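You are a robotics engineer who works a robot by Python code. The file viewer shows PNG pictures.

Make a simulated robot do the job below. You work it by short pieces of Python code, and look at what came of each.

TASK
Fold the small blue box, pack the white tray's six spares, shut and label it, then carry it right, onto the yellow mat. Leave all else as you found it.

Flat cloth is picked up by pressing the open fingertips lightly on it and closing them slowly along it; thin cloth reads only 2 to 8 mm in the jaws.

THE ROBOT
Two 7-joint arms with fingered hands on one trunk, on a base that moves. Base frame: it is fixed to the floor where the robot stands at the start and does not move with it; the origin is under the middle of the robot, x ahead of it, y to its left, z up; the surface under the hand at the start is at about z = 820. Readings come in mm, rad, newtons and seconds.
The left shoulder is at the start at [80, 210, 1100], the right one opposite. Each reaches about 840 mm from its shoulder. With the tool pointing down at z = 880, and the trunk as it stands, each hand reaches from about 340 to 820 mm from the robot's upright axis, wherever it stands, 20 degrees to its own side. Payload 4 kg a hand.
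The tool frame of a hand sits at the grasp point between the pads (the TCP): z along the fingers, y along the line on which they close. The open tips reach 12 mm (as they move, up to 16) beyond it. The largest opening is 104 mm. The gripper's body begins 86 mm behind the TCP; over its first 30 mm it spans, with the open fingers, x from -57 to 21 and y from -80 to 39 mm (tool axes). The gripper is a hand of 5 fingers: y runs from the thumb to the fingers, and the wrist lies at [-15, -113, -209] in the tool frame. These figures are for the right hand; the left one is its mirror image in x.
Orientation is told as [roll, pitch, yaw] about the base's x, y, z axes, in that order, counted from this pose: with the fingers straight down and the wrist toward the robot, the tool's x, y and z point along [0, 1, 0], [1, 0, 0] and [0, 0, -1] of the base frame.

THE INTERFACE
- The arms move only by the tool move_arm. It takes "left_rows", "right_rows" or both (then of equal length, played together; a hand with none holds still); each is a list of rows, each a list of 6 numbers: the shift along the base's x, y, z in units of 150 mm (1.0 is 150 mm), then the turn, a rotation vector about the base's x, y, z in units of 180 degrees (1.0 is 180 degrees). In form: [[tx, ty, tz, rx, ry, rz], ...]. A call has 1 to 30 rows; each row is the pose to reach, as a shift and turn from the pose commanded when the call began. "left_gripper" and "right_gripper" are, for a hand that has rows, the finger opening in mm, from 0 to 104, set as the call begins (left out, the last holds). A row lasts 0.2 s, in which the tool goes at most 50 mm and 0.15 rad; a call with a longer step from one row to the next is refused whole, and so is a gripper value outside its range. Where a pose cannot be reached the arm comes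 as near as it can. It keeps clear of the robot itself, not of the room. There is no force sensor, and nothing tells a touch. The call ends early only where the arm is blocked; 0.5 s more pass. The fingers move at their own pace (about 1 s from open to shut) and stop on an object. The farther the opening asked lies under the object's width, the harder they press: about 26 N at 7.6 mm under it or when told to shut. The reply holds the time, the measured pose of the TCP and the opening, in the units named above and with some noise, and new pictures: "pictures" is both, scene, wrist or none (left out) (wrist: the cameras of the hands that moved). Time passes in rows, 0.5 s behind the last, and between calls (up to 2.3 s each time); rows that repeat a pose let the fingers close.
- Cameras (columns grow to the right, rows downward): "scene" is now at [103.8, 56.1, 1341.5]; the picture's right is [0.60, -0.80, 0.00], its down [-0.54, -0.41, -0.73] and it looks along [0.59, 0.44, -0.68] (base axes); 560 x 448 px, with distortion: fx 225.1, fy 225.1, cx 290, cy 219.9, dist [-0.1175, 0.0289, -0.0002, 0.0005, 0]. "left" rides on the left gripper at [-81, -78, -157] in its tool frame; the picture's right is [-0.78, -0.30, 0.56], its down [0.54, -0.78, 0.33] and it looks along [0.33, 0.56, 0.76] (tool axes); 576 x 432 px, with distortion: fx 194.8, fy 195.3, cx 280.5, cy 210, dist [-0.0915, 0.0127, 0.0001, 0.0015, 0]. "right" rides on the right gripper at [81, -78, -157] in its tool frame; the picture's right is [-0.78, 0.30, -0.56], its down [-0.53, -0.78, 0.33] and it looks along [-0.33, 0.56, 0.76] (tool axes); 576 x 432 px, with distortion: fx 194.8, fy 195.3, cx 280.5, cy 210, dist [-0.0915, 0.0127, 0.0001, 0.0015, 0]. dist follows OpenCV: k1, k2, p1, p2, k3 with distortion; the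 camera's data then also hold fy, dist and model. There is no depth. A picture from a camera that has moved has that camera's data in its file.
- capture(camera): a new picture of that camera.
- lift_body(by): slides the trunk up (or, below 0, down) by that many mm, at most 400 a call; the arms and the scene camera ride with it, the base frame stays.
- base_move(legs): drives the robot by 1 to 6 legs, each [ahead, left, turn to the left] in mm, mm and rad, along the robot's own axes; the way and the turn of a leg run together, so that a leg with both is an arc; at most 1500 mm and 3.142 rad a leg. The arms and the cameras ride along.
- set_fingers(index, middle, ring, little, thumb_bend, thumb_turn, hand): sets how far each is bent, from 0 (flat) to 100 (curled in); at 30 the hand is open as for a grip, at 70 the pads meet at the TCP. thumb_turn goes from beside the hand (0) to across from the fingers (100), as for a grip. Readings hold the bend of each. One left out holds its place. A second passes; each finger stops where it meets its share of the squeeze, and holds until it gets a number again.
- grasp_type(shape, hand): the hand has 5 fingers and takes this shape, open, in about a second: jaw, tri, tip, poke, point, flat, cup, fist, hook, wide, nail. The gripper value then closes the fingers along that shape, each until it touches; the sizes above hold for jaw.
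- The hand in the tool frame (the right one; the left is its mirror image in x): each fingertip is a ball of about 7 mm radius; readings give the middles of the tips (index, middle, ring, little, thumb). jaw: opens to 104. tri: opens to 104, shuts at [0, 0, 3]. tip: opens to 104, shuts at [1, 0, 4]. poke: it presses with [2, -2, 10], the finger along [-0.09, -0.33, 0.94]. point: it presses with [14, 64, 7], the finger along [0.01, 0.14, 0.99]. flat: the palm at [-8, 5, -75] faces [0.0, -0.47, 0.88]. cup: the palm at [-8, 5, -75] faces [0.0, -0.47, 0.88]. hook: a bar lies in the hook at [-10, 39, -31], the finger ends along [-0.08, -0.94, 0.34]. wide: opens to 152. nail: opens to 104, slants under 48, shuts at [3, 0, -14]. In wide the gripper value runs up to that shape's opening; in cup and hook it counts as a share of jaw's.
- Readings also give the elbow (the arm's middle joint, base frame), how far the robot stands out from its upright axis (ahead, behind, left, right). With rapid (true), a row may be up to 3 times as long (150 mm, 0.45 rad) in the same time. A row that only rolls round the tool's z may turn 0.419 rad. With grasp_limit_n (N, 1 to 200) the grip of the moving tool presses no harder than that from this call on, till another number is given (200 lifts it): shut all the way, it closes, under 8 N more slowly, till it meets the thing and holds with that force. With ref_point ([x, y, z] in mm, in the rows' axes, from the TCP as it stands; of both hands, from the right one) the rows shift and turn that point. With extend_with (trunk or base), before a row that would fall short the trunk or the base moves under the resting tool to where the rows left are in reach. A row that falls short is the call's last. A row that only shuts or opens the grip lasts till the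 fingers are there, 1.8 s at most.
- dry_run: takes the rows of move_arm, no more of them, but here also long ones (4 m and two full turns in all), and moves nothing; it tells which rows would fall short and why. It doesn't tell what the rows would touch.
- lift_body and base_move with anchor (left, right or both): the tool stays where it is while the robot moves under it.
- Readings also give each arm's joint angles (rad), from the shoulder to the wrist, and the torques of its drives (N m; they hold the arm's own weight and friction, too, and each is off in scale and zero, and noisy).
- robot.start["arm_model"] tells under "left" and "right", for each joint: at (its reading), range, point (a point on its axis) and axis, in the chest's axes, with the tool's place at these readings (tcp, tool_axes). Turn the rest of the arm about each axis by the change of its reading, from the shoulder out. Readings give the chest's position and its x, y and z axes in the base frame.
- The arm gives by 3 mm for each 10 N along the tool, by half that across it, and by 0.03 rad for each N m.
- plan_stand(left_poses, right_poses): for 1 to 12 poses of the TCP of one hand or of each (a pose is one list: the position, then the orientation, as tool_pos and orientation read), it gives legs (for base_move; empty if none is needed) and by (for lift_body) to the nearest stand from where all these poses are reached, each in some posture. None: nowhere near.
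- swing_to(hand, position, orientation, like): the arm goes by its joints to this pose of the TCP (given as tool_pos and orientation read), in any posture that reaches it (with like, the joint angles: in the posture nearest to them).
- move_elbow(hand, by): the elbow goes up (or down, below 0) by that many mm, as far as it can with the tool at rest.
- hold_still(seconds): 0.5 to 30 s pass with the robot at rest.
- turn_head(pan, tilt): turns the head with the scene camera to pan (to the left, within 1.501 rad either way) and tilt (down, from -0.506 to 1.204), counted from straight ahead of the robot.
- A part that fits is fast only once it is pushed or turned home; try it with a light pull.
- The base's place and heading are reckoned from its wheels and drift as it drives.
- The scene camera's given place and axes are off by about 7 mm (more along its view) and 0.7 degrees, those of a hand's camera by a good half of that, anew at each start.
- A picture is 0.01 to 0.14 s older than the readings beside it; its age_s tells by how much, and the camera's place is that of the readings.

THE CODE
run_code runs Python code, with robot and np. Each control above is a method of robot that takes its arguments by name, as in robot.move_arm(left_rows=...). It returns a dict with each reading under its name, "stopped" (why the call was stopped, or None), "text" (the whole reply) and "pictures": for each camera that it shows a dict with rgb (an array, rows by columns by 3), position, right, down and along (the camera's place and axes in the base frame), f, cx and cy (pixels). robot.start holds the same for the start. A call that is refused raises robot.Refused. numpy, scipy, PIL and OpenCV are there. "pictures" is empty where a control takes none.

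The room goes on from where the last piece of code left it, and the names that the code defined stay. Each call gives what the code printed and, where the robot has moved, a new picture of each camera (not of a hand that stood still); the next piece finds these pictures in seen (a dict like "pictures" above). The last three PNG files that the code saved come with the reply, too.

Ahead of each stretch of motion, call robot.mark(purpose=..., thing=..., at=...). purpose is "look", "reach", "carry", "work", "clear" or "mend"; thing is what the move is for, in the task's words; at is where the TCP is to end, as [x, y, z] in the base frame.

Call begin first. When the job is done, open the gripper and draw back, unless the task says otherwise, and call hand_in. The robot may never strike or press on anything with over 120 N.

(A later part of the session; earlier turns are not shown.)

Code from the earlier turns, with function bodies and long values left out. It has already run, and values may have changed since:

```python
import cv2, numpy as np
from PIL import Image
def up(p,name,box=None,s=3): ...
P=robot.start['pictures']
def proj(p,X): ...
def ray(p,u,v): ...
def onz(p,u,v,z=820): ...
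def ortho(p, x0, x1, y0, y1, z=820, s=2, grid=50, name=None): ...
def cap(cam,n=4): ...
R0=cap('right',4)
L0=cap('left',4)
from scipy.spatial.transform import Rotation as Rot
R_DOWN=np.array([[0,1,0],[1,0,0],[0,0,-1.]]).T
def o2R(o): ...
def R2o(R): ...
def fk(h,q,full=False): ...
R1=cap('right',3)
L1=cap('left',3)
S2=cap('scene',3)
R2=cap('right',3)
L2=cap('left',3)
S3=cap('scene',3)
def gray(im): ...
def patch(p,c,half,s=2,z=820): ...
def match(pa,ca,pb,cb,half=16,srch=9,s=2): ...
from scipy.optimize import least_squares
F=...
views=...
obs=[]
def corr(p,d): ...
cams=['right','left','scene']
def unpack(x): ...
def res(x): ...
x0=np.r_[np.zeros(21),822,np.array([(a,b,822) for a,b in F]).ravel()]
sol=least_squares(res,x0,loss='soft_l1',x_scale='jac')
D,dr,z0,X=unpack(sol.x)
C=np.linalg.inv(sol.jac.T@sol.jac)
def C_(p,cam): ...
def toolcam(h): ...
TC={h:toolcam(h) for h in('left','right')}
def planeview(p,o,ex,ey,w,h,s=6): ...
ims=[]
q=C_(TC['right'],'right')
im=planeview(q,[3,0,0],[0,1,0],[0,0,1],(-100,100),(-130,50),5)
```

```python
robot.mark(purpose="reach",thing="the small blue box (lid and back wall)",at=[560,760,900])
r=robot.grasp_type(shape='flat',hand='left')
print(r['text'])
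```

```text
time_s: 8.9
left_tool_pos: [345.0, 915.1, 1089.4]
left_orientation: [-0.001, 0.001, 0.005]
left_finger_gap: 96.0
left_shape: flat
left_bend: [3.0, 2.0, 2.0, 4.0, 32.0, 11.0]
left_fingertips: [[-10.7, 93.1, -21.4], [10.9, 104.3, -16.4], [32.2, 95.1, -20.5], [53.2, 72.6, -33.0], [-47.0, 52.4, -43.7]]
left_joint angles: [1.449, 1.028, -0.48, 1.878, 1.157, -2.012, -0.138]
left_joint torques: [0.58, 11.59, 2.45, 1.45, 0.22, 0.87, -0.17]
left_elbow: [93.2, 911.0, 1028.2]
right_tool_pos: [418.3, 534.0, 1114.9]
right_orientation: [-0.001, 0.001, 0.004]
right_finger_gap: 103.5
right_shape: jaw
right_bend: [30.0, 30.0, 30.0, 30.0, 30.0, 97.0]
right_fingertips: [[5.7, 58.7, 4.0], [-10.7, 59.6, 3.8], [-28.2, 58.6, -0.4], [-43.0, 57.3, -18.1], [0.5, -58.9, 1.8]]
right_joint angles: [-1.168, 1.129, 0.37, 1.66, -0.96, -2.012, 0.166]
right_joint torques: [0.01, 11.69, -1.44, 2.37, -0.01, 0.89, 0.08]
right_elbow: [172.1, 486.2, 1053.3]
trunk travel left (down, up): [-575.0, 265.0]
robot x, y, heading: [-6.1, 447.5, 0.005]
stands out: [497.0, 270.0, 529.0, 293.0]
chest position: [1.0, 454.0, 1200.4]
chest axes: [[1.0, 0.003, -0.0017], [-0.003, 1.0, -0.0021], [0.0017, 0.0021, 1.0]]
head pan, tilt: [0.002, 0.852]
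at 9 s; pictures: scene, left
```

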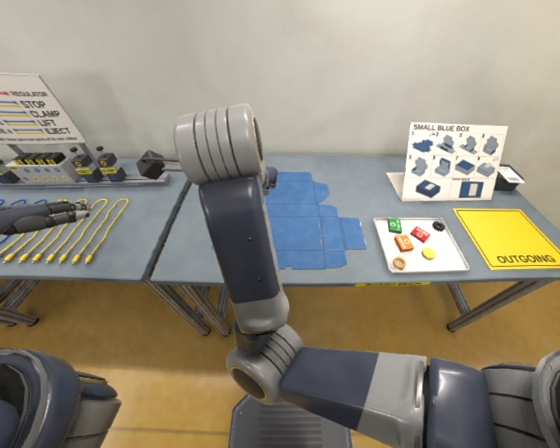

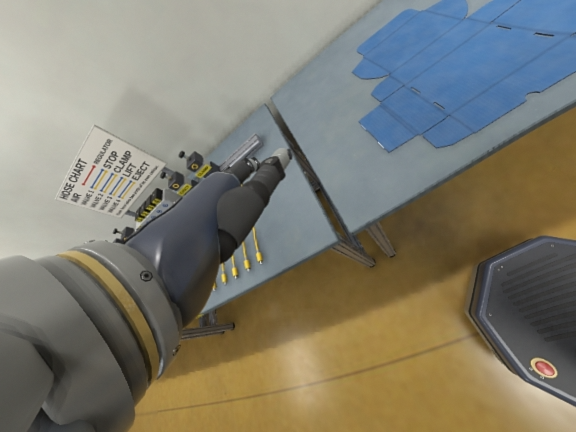

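```python
from scipy.spatial.transform import Slerp
from scipy.interpolate import PchipInterpolator
def ori(yaw=0,pitch=0,roll=0):
    return Rot.from_euler('ZYX',[yaw,-pitch,roll],degrees=True).as_matrix()@R_DOWN
def pose(pw,R,pt=(0,0,0)): return (np.array(pw,float)-R@np.array(pt,float),R)
def meas(h,rr=None):
    rr=rr or LAST; return (np.array(rr[h+'_tool_pos'],float),o2R(rr[h+'_orientation']))
LAST=r
CMD={h:meas(h) for h in('left','right')}
def ang(Ra,Rb): return Rot.from_matrix(Rb@Ra.T).magnitude()
def path(start,wps,v=40,w=0.13,n=None,ease=True):
    """smooth path through waypoints; returns list of poses, one per row"""
    ps=[start]+list(wps)
    d=[max(np.linalg.norm(b[0]-a[0])/v,ang(a[1],b[1])/w,1e-3) for a,b in zip(ps,ps[1:])]
    t=np.r_[0,np.cumsum(d)]
    fp=PchipInterpolator(t,np.array([p[0] for p in ps])) if len(ps)>2 else (lambda s:ps[0][0]+np.outer(s/t[-1],ps[1][0]-ps[0][0]))
    fr=Slerp(t,Rot.from_matrix([p[1] for p in ps]))
    N=n or max(1,int(np.ceil(t[-1]*(1.15 if ease else 1))))
    while True:
        u=np.arange(1,N+1)/N
        if ease: u=0.7*u+0.3*(u*u*(3-2*u))
        s=np.clip(u*t[-1],0,t[-1])
        out=list(zip(fp(s),fr(s).as_matrix())); q=[start]+out
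        if all(np.linalg.norm(b[0]-a[0])<49 and ang(a[1],b[1])<0.147 for a,b in zip(q,q[1:])): return out
        N+=1
def rows(h,ps,c=None):
    c=c or CMD[h]
    return [list(map(float,np.r_[(p-c[0])/150,Rot.from_matrix(R@c[1].T).as_rotvec()/np.pi])) for p,R in ps]
def dry(left=None,right=None):
    kw={}
    n=max(len(left or []),len(right or []))
    if left: kw['left_rows']=rows('left',left+[left[-1]]*(n-len(left)))
    if right: kw['right_rows']=rows('right',right+[right[-1]]*(n-len(right)))
    try: print(robot.dry_run(**kw)['text'])
    except robot.Refused as e: print('refused',e)
def status(hs=('left','right')):
    for h in hs:
        p,R=meas(h)
        print(h,'tcp',p,'err',(p-CMD[h][0]).round(1),'rot',np.degrees(Rot.from_matrix(R@CMD[h][1].T).as_rotvec()).round(1),'gap',LAST[h+'_finger_gap'],'q',LAST[h+'_joint angles'],'elb',LAST[h+'_elbow'])
def tips(h):
    p,R=meas(h); return (np.array(LAST[h+'_fingertips'])@R.T+p).round(1)
FLOG=[]
def note_(r):
    global LAST
    LAST=r
    for h in('left','right'): FLOG.append((h,r[h+'_shape'],list(r[h+'_bend']),np.array(r[h+'_fingertips'])))
    return r
def play(left=None,right=None,lg=None,rg=None,quiet=False,**kw):
    n=max(len(left or []),len(right or []))
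    P_={h:(list(ps)+[ps[-1]]*(n-len(ps))) for h,ps in(('left',left),('right',right)) if ps}
    nc=int(np.ceil(n/30)); cuts=np.linspace(0,n,nc+1).astype(int)
    for i,j in zip(cuts,cuts[1:]):
        a=dict(kw)
        for h,ps in P_.items(): a[h+'_rows']=rows(h,ps[i:j])
        if i==0:
            if lg is not None: a['left_gripper']=lg
            if rg is not None: a['right_gripper']=rg
        r=note_(robot.move_arm(**a))
        if r['stopped']:
            print('STOPPED',r['text'])
            for h in P_: CMD[h]=meas(h)
            return False
        for h,ps in P_.items(): CMD[h]=ps[j-1]
    if not quiet: status(P_.keys())
    return True
def sync(r):
    note_(r)
    for h in CMD: CMD[h]=meas(h)
    return r
def rotabout(ps,c,axis,deg):
    Q=Rot.from_rotvec(np.array(axis,float)*np.radians(deg)).as_matrix(); c=np.array(c,float)
    return (c+Q@(ps[0]-c),Q@ps[1])
# table edge
for p,cam in((R2,'right'),(L2,'left'),(S3,'scene')):
    im=ortho(C_(p,cam),380,450,450,650,z=819,s=4,grid=0).astype(float).mean(2).mean(1)
    g=np.gradient(im); print(cam,[ (450-(i+.5)/4,round(g[i],1)) for i in np.argsort(g)[:1]], im[::8].round())
Rr=ori(12)
A=pose([592,445,900],Rr);B=pose([592,445,830],Rr);Cc=pose([430,445,830],Rr)
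dry(right=[A,B,Cc,rotabout(Cc,[413,445,820],[0,1,0],-25),Cc])
TH=np.array([-47,52.4,-43.7])
Rl=ori(-55,20)
dry(left=[pose([616,680,900],Rl,TH),pose([616,680,830],Rl,TH),pose([616,540,830],Rl,TH),pose([585,540,890],Rl,TH),pose([516,540,920],Rl,TH),pose([450,540,900],Rl,TH)])
```

```text
right [(np.float64(416.375), np.float64(-2.5))] [142. 142. 142. 142. 142. 141. 141. 140. 139. 139. 138. 137. 136. 136. 135. 124. 106.  86.  73.  76.  81.  81.  80.  81.  81.  81.  81.  81.  81.
  81.  81.  81.  82.  82.  82.]
left [(np.float64(415.625), np.float64(-3.4))] [137. 137. 137. 137. 136. 136. 136. 135. 134. 134. 133. 132. 132. 131. 131. 118. 105.  88.  68.  67.  67.  80.  88.  86.  86.  85.  84.  84.  83.
  82.  81.  80.  79.  78.  78.]
scene [(np.float64(415.625), np.float64(-0.6))] [71. 70. 70. 70. 69. 69. 68. 68. 68. 67. 67. 67. 67. 66. 67. 67. 65. 62. 58. 55. 55. 55. 55. 55. 56. 56. 56. 56. 56. 56. 57. 57. 58. 59. 59.]
every row is in reach
right fingertips at the last pose, as now bent (base frame): [[484.0, 460.0, 828.0], [489.0, 444.0, 827.0], [492.0, 427.0, 831.0], [493.0, 412.0, 850.0], [371.0, 430.0, 829.0]]
every row is in reach
left fingertips at the last pose, as now bent (base frame): [[504.0, 522.0, 893.0], [529.0, 525.0, 893.0], [541.0, 545.0, 894.0], [544.0, 578.0, 897.0], [449.0, 539.0, 902.0]]
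at 9 s; pictures: scene
```

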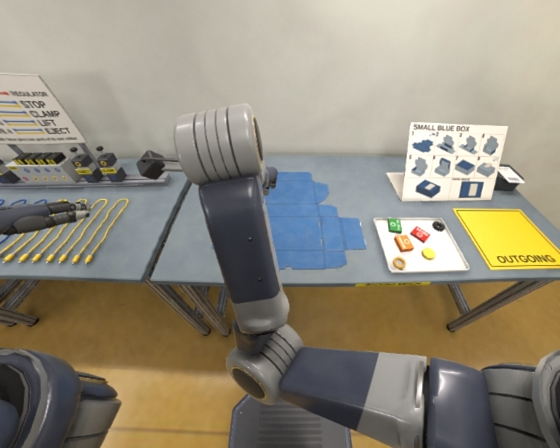

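```python
robot.mark(purpose="reach",thing="the small blue box (its base, to slide it to the bench edge)",at=[594,445,846])
pr=path(CMD['right'],[pose([560,465,950],ori(9)),pose([594,445,846],Rr)],v=35)
pl=path(CMD['left'],[pose([560,720,960],ori(-40,14),TH),pose([612,680,880],Rl,TH)],v=35)
n=max(len(pr),len(pl))
pr=path(CMD['right'],[pose([560,465,950],ori(9)),pose([594,445,846],Rr)],n=n)
play(left=pl,right=pr,rg=86)
print(tips('right'),tips('left'),LAST['right_fingertips'],LAST['right_bend'],LAST['right_joint torques'],LAST['chest position'])
R3=cap('right',3);L3=cap('left',3);S4=cap('scene',3)
ortho(C_(R3,'right'),400,800,250,750,z=820.6,s=2.5,name='a.png')
ortho(C_(L3,'left'),400,900,150,750,z=820.6,s=2,name='b.png')
```

```text
left tcp [631.1 734.5 821.7] err [ 0.3 -0.5  0.7] rot [ 0.2 -0.1 -0. ] gap 96.0 q [0.674, 0.918, -0.712, 0.623, 1.56, -1.215, -1.517] elb [250.0, 815.6, 1007.3]
right tcp [591.8 442.2 847.1] err [-2.2 -2.8  1.1] rot [-0.  -0.1 -0.1] gap 87.2 q [-0.874, 0.764, 0.864, 1.279, -0.456, -1.155, -0.187] elb [192.4, 404.4, 976.4]
[[639.2 458.9 841.7]
 [642.3 441.  843. ]
 [647.1 426.7 847. ]
 [650.9 410.6 863.4]
 [541.9 431.7 844. ]] [[668.1 660.1 877. ]
 [692.3 664.2 876.3]
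 [705.2 683.9 877.6]
 [708.5 718.1 877.5]
 [618.5 680.3 884.9]] [[6.6, 49.8, 5.4], [-11.6, 49.2, 4.2], [-26.6, 50.9, 0.2], [-43.1, 51.3, -16.2], [0.0, -51.0, 3.0]] [37.0, 37.0, 37.0, 38.0, 36.0, 98.0] [-0.35, 10.97, -1.7, 5.93, 0.34, 0.83, 0.07] [0.1, 453.7, 1200.6]
at 13 s; pictures: scene, right, left, a.png, b.png
```

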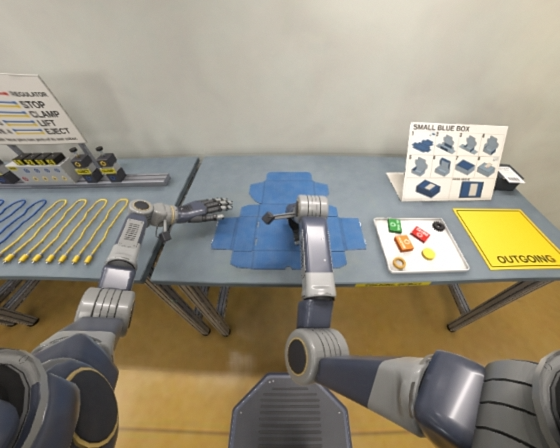

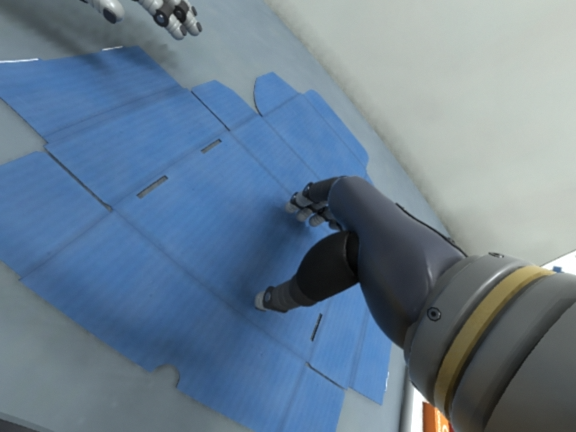

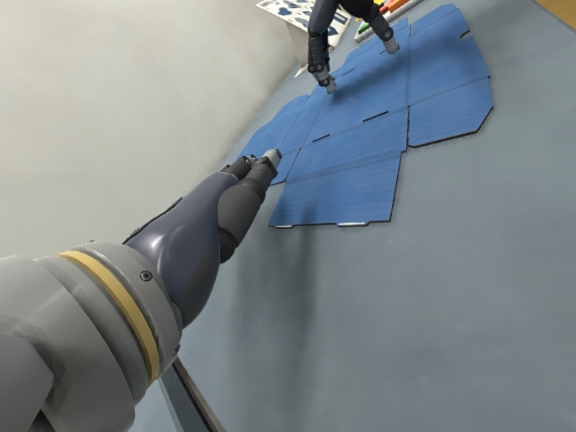

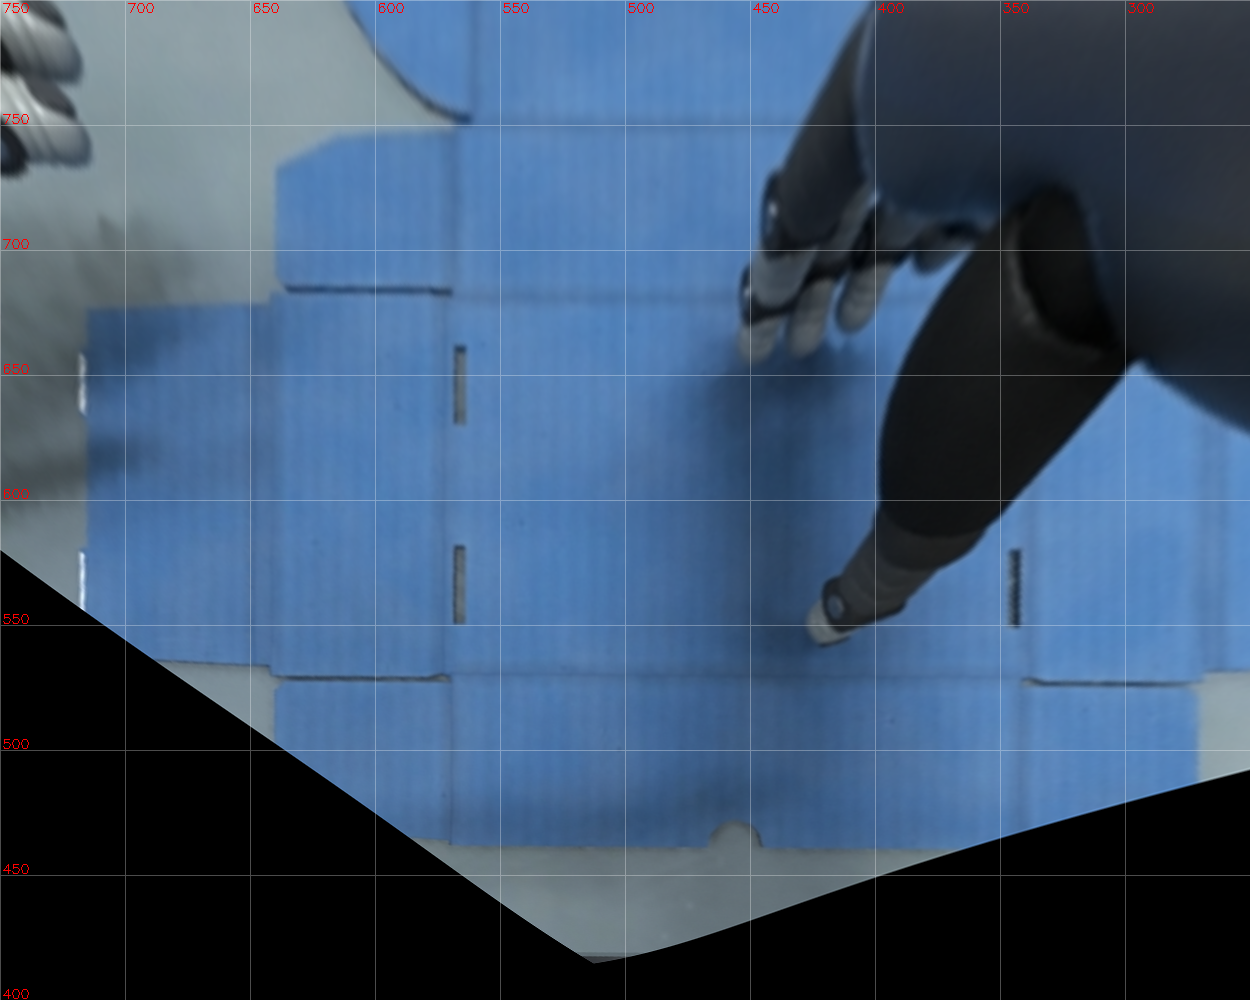

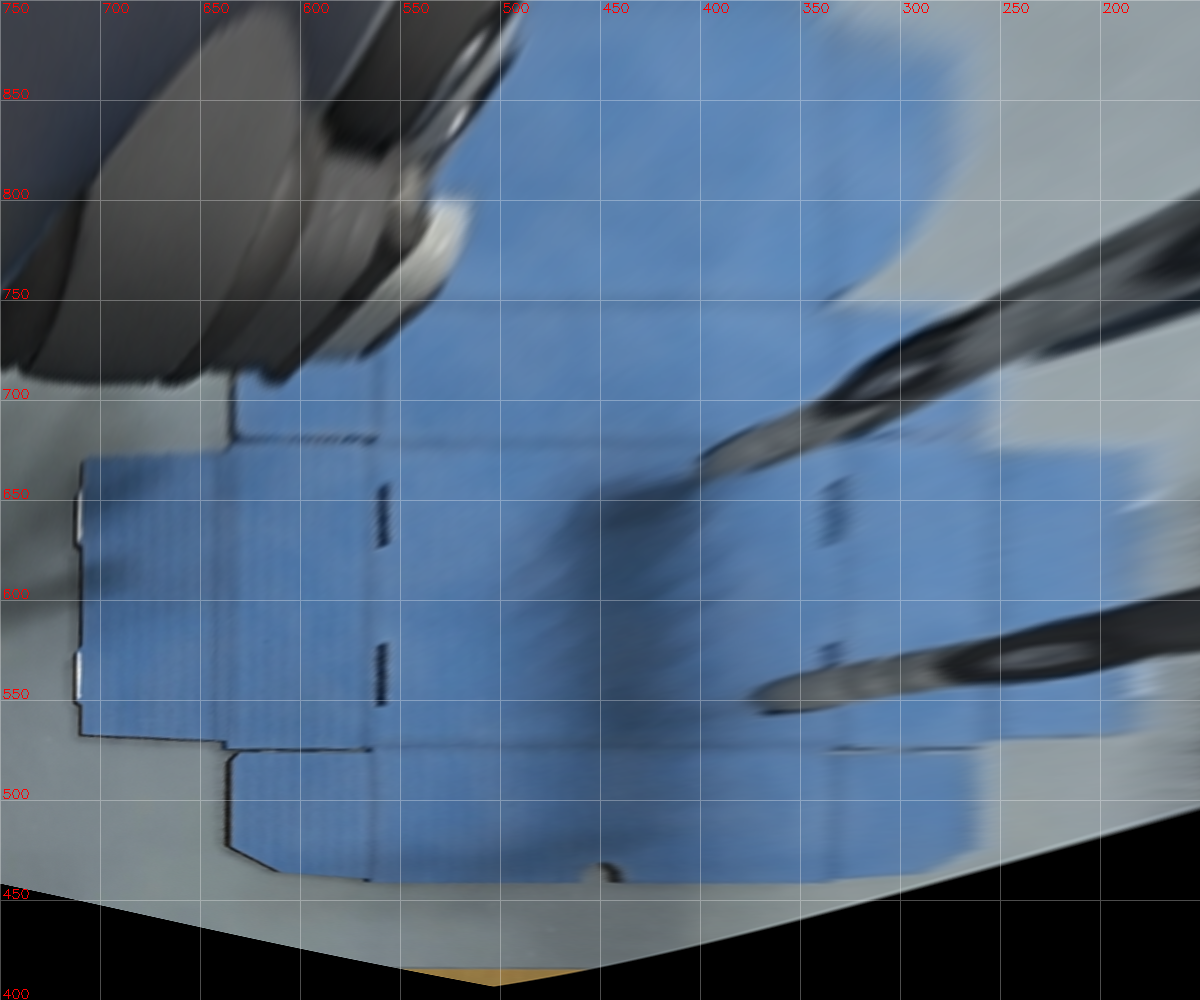

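```python
def addview(vn,p,cam,st):
    views[vn]=(p,cam,st,(0,0)); q=C_(p,cam); q1=C_(R1,'right'); n=0
    for k,f in enumerate(F):
        a=onz(q1,*proj(R1,[f[0],f[1],820]),820)
        uv=proj(q,X[k])
        if not(12<uv[0]<p['rgb'].shape[1]-12 and 12<uv[1]<p['rgb'].shape[0]-12): continue
        if np.linalg.norm(X[k]-q['position'])/(q['position'][2]-820)>3.0: continue
        m,sc=match(R1,f,q,X[k][:2],srch=9)
        if m is not None and sc>0.85:
            obs.append((vn,k,proj(q,[m[0],m[1],820]))); n+=1
    print(vn,n)
addview('R3',R3,'right',1);addview('L3',L3,'left',1);addview('S4',S4,'scene',1)
sol=least_squares(res,sol.x,loss='soft_l1',x_scale='jac')
D,dr,z0,X=unpack(sol.x)
print(D,dr,z0);print(X[:9].round(1)); print(np.sqrt(np.mean(res(sol.x)[:2*len(obs)]**2))*.25)
for h in CMD: CMD[h]=meas(h)
robot.mark(purpose="work",thing="the small blue box (press on its base to slide it)",at=[592,442,829])
Rr=ori(12,-1)
play(right=path(CMD['right'],[pose([592,442,829],Rr)],n=4))
print(tips('right'),LAST['right_fingertips'],LAST['right_bend'],LAST['right_joint torques'],LAST['chest position'])
```

```text
R3 15
L3 3
S4 16
{'right': array([-7.7461,  0.9826,  2.9607,  0.0049, -0.0018, -0.0019]), 'left': array([ 4.8718,  1.6373, -1.8941, -0.0033, -0.0021,  0.0024]), 'scene': array([-0.3593,  1.4568,  6.2201,  0.0088,  0.0061,  0.0036])} [ 3.2161 -2.8008 -0.0024] 818.1312115235604
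[[642.7 568.  816.9]
 [562.2 567.2 818.2]
 [641.5 348.4 817.5]
 [563.  348.9 818. ]
 [465.5 457.8 818.1]
 [526.9 344.3 818.2]
 [675.6 343.6 818.6]
 [527.3 571.2 818.6]
 [675.7 569.2 818.8]]
0.24567812665328237
right tcp [594.7 444.1 833.6] err [2.7 2.1 4.6] rot [ 0.1 -0.9 -0.2] gap 85.6 q [-0.864, 0.752, 0.864, 1.239, -0.452, -1.115, -0.173] elb [194.4, 398.8, 971.1]
[[642.1 460.7 828.1]
 [644.3 442.9 830.1]
 [650.  428.5 833.4]
 [653.7 412.4 849.8]
 [544.8 433.7 830.7]] [[6.6, 49.8, 5.4], [-11.3, 48.3, 3.5], [-26.6, 50.9, 0.2], [-43.1, 51.3, -16.2], [0.0, -51.0, 3.0]] [37.0, 39.0, 37.0, 38.0, 36.0, 98.0] [-0.98, 7.12, -0.38, 2.25, 0.29, -0.09, 0.1] [-0.8, 452.7, 1201.5]
at 14 s; pictures: scene, right
```

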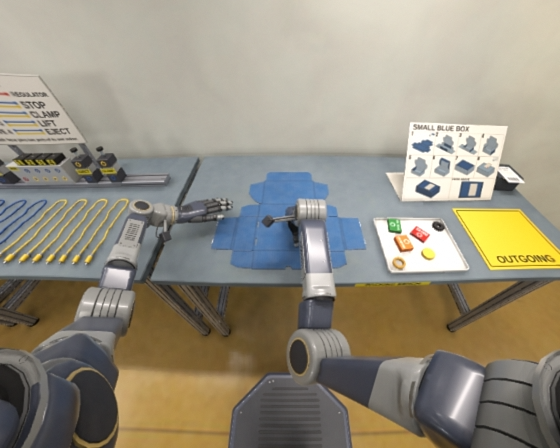

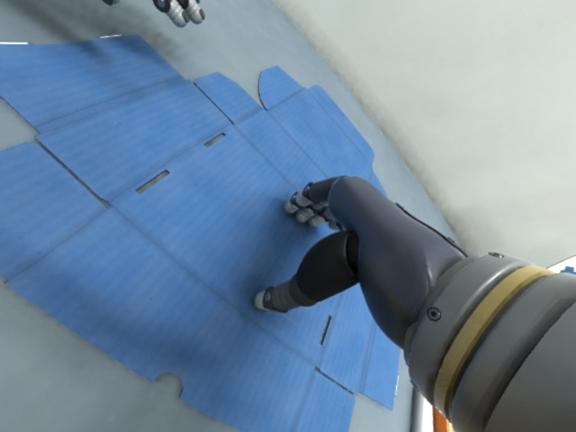

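```python
def tcp_from_cam(p,h):
    Rc=np.array([p['right'],p['down'],p['along']]).T; Rt=np.array([TC[h]['right'],TC[h]['down'],TC[h]['along']]).T
    R=Rc@Rt.T; return p['position']-R@TC[h]['position'],np.degrees(R2o(R))
print(tcp_from_cam(R3,'right'),tcp_from_cam(L3,'left'))
for i in range(3):
    r=robot.capture(camera='right'); print(r.get('right_tool_pos'),r.get('right_orientation'),tcp_from_cam(r['pictures']['right'],'right'),r.get('right_joint torques'))
R4=cap('right',3);L4=cap('left',3)
def tipover(p,hs,name,box,s=6):
    im=cv2.resize(p['rgb'][box[1]:box[3],box[0]:box[2]],None,fx=s,fy=s,interpolation=cv2.INTER_CUBIC)
    for h in hs:
        for t in tips(h):
            uv=(proj(p,t)-box[:2]+.5)*s; rr=7*p['f']/((np.array(t)-p['position'])@p['along'])*s
            if np.isfinite(uv).all(): cv2.circle(im,(int(uv[0]),int(uv[1])),int(rr),(255,0,0),1)
    Image.fromarray(im).save(name)
tipover(C_(L4,'left'),['left','right'],'a.png',(230,0,430,190),6)
tipover(C_(R4,'right'),['left','right'],'b.png',(80,0,380,330),4)
```

```text
(array([593.6499, 442.1463, 847.226 ]), array([-0.1031, -0.0292, 11.8562])) (array([632.2658, 734.5131, 822.8769]), array([  0.018 , -19.9754, -55.1757]))
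None None (array([593.3497, 443.4737, 832.8938]), array([-0.1283,  0.082 , 11.8342])) None
None None (array([593.3497, 443.4737, 832.8938]), array([-0.1283,  0.082 , 11.8342])) None
None None (array([593.3497, 443.4737, 832.8938]), array([-0.1283,  0.082 , 11.8342])) None
at 14 s; pictures: a.png, b.png
```

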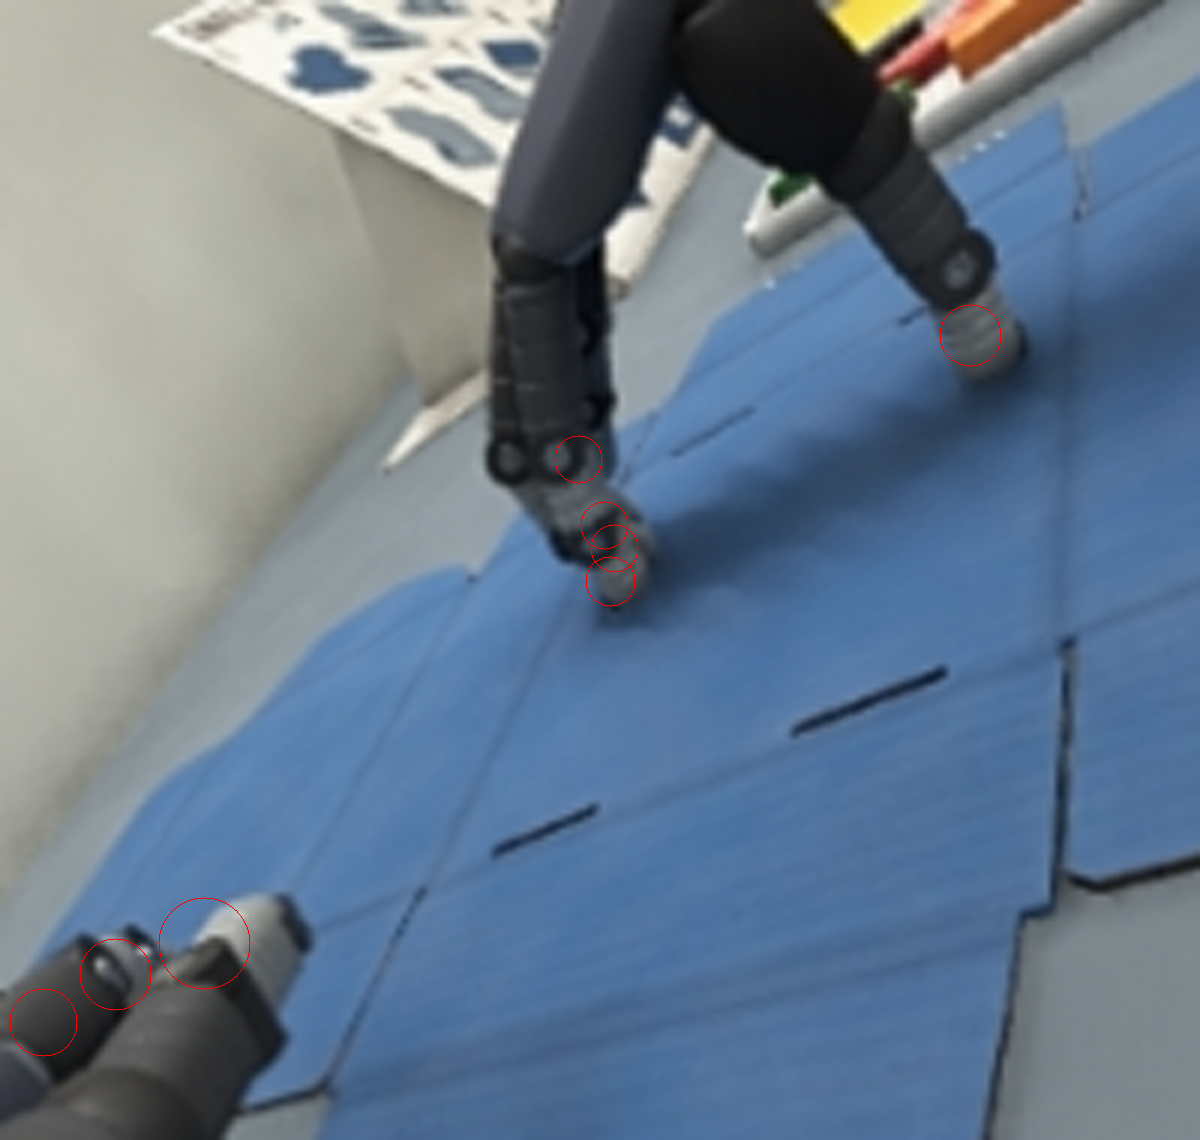

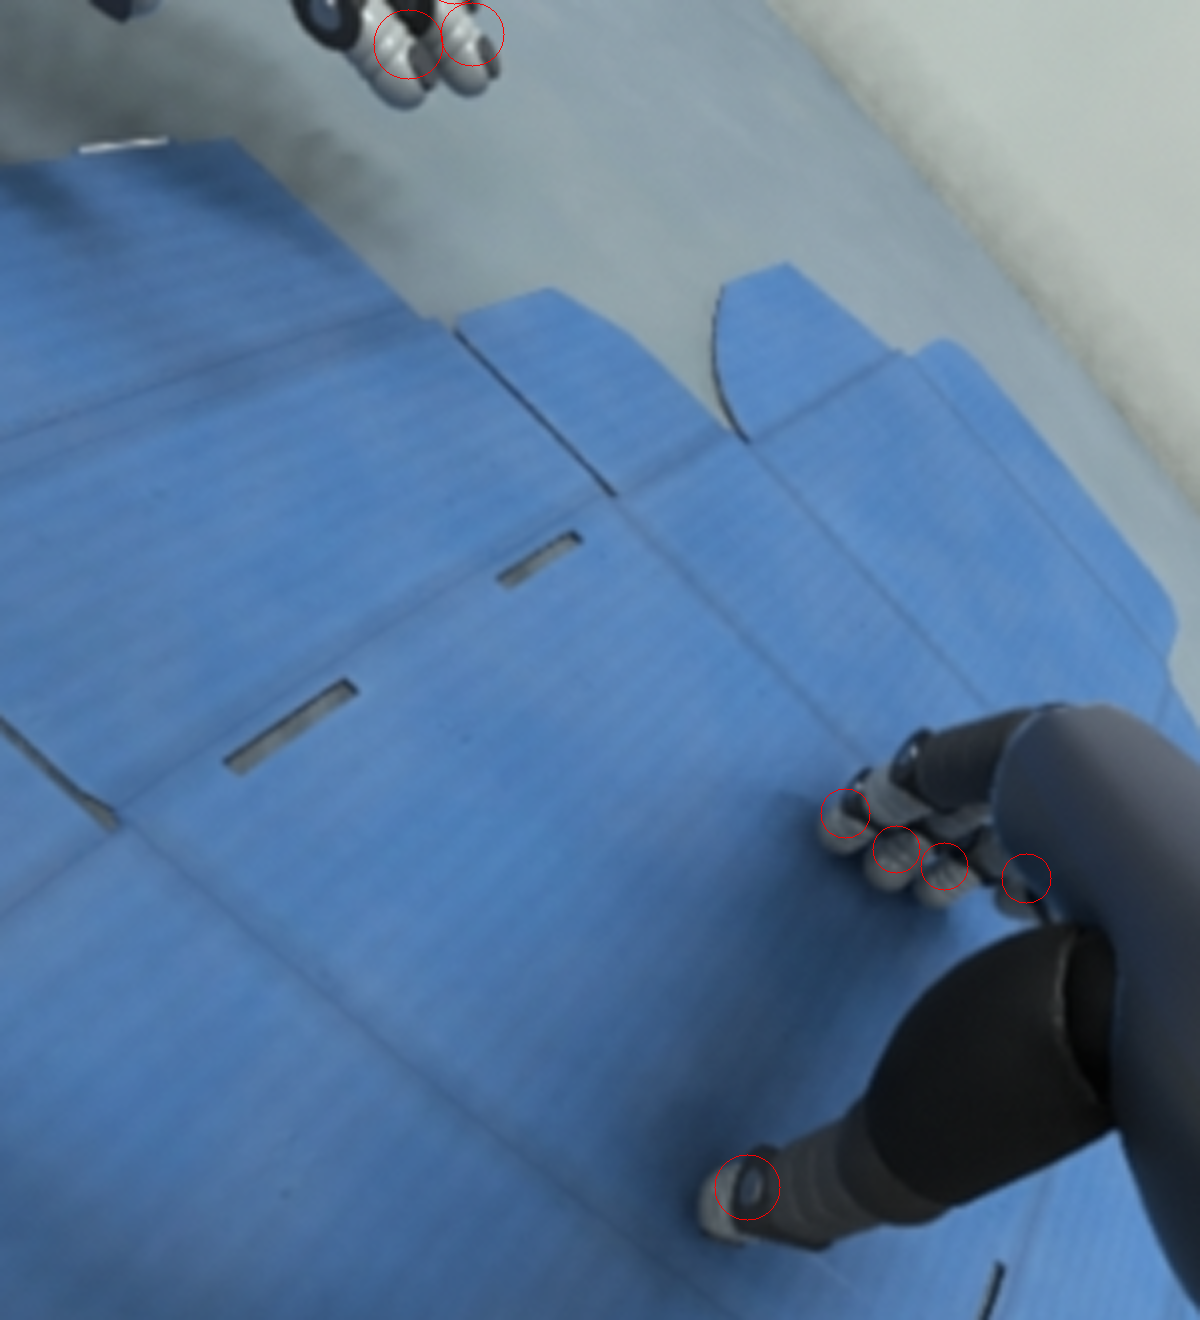

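```python
NOM={}
for h,s in(('right',1),('left',-1)):
    p=dict(TC[h]); p['position']=np.array([81.*s,-78,-157]); NOM[h]=p
own={'right':[(4,(278,872)),(0,(468,212)),(1,(533,258)),(2,(608,303))],'left':[(4,(547,830)),(0,(353,196)),(1,(292,240)),(2,(215,283))]}
nomtips=np.array([[6,59,3.5],[-11,59.3,3.8],[-28.2,59.5,0],[-43,57,-19],[0,-59.3,2.2]])
extra=[]
for h,s in(('right',1),('left',-1)):
    for k,uv in own[h]: extra.append((NOM[h],h,nomtips[k]*[s,1,1],np.array(uv)/6+[215,165]-.5,1.2))
tr,tl=tips('right'),tips('left')
extra+=[(L4,'left',tr[4],np.array([985,345])/6+[230,0]-.5,2),(L4,'left',tr[0],np.array([617,585])/6+[230,0]-.5,2),
        (R4,'right',tl[0],np.array([402,75])/4+[80,0]-.5,2.5),(R4,'right',tl[1],np.array([468,65])/4+[80,0]-.5,2.5)]
addview('R4',R4,'right',1)
vns=list(views)
nF=len(F)
def unpack2(x):
    return {c:x[6*i:6*i+6] for i,c in enumerate(cams)},x[18:21],x[21],x[22:22+3*nF].reshape(-1,3),dict(zip(vns,x[22+3*nF:].reshape(-1,6)))
def res2(x):
    D,dr,z0,X,N=unpack2(x); out=[]
    Q={vn:corr(v[0],D[v[1]]+N[vn]) for vn,v in views.items()}
    X0=(X-[0,450,0])@Rot.from_euler('z',dr[2]).as_matrix().T+[dr[0],450+dr[1],0]
    U={vn:proj(Q[vn],X if views[vn][2] else X0) for vn in vns}
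    for vn,k,uv in obs: out+=list((U[vn][k]-uv)/0.25)
    for p,h,t,uv,sg in extra: out+=list((proj(corr(p,D[h]),t)-uv)/sg)
    for c in cams:
        s=1 if c=='scene' else .6
        out+=list(D[c][:3]/(np.array([4,4,7])*s))+list(D[c][3:]/(0.008*s))
    for vn in vns: out+=list(N[vn][:3]/1.0)+list(N[vn][3:]/0.0015)
    out+=list(dr/[8,8,.01]); out+=list((X[:,2]-z0)/.3); out.append((z0-821.5)/.7)
    return np.array(out)
x0=np.r_[sol.x,np.zeros(6*len(vns))]
sol2=least_squares(res2,x0,loss='soft_l1',x_scale='jac',max_nfev=25)
D,dr,z0,X,N=unpack2(sol2.x)
print(D,dr,z0);print(X.round(1)); rr=res2(sol2.x);print(np.sqrt(np.mean(rr[:2*len(obs)]**2))*.25, rr[2*len(obs):2*len(obs)+2*len(extra)].round(1))
print({k:v.round(3) for k,v in N.items()})
```

```text
R4 15
{'right': array([-3.4024, -0.8058, -0.4893,  0.0052, -0.0044, -0.0026]), 'left': array([-0.2526,  0.8855, -5.6462, -0.0044, -0.0002,  0.0025]), 'scene': array([ 0.4138, -1.9079,  1.5256,  0.0085,  0.0054,  0.003 ])} [ 3.7053 -0.4957 -0.0033] 821.8048418723887
[[642.5 567.9 821.8]
 [562.7 567.4 821.8]
 [641.9 347.5 821.7]
 [563.4 348.1 821.8]
 [465.8 457.4 821.7]
 [527.3 343.3 821.9]
 [677.  343.  821.9]
 [527.8 571.4 821.9]
 [676.8 569.8 822.2]
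 [746.1 348.  821.8]
 [745.1 567.1 821.6]
 [887.1 354.2 821.5]
 [888.2 561.2 821.6]
 [473.2 279.1 821.7]
 [731.3 277.1 821.8]
 [730.9 636.5 822. ]
 [862.9 294.6 821.6]
 [861.7 620.2 822. ]
 [532.1 201.6 822. ]
 [671.1 201.7 821.9]
 [943.5 365.  821.9]
 [942.5 548.3 822. ]
 [526.8 273.1 821.9]
 [677.  273.1 821.7]
 [677.8 643.5 821.1]]
0.25139331364210565 [ 0.6 -0.   0.2  0.4  0.2  0.6  0.3 -0.2 -0.4  0.2 -0.1  0.3 -0.4  0.6 -0.1  0.1 -0.4  0.4  0.5  0.5 -0.2 -0.7 -0.5 -0.9]
{'R0': array([-0.319, -0.543, -0.238, -0.   , -0.001, -0.001]), 'R1': array([ 0.199,  0.287, -0.432,  0.   ,  0.001,  0.   ]), 'L0': array([ 0.52 , -0.466, -0.296,  0.   ,  0.001,  0.   ]), 'L1': array([ 0.184, -0.175, -0.763,  0.   , -0.   , -0.001]), 'S0': array([-0.347, -0.679,  0.632,  0.001, -0.001, -0.   ]), 'S2': array([ 0.02 , -0.059, -0.073, -0.   ,  0.001,  0.001]), 'R2': array([-0.013,  0.434, -0.037, -0.   , -0.   , -0.   ]), 'L2': array([-0.191, -0.225,  0.13 , -0.   ,  0.   ,  0.   ]), 'S3': array([ 0.255,  0.289, -0.134, -0.   ,  0.   , -0.   ]), 'R3': array([-1.087,  0.22 ,  0.579,  0.   , -0.001, -0.   ]), 'L3': array([ 0.196, -0.004,  0.457, -0.   , -0.   ,  0.001]), 'S4': array([ 0.086,  0.243, -0.312, -0.   ,  0.   ,  0.   ]), 'R4': array([-0.247, -0.83 ,  1.048,  0.   ,  0.   ,  0.001])}
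at 14 s; pictures: none, as the robot has not moved
```

```python
CMD['right']=(np.array([593.3,443.5,828.5]),CMD['right'][1])
robot.mark(purpose="work",thing="the small blue box (slide the blank to the bench edge)",at=[431,443.5,828.5])
play(right=path(CMD['right'],[pose([431,443.5,828.5],Rr)],n=9))
print(tips('right'),LAST['right_bend'],LAST['right_joint torques'],LAST['chest position'])
S5=cap('scene',3);R5=cap('right',3);L5=cap('left',3)
ortho(C_(S5,'scene'),270,870,150,750,z=822,s=2,name='a.png')
ortho(C_(R5,'right'),270,870,150,750,z=822,s=2,name='b.png')
up(L5,'c.png',(200,0,576,300),3)
```

```text
right tcp [434.5 442.4 834.7] err [ 3.5 -1.1  6.2] rot [ 0.1 -1.4 -0.2] gap 89.8 q [-1.428, 0.264, 0.983, 1.836, -0.34, -1.328, 0.154] elb [70.8, 311.2, 908.4]
[[481.9 459.  829.6]
 [492.2 443.5 830.8]
 [489.8 426.8 834.9]
 [491.6 411.5 850.8]
 [383.8 431.8 831.4]] [37.0, 33.0, 37.0, 38.0, 36.0, 98.0] [0.03, 3.07, -0.02, 1.89, 0.43, -1.34, -0.04] [0.4, 452.5, 1199.8]
at 17 s; pictures: scene, right, a.png, b.png, c.png
```

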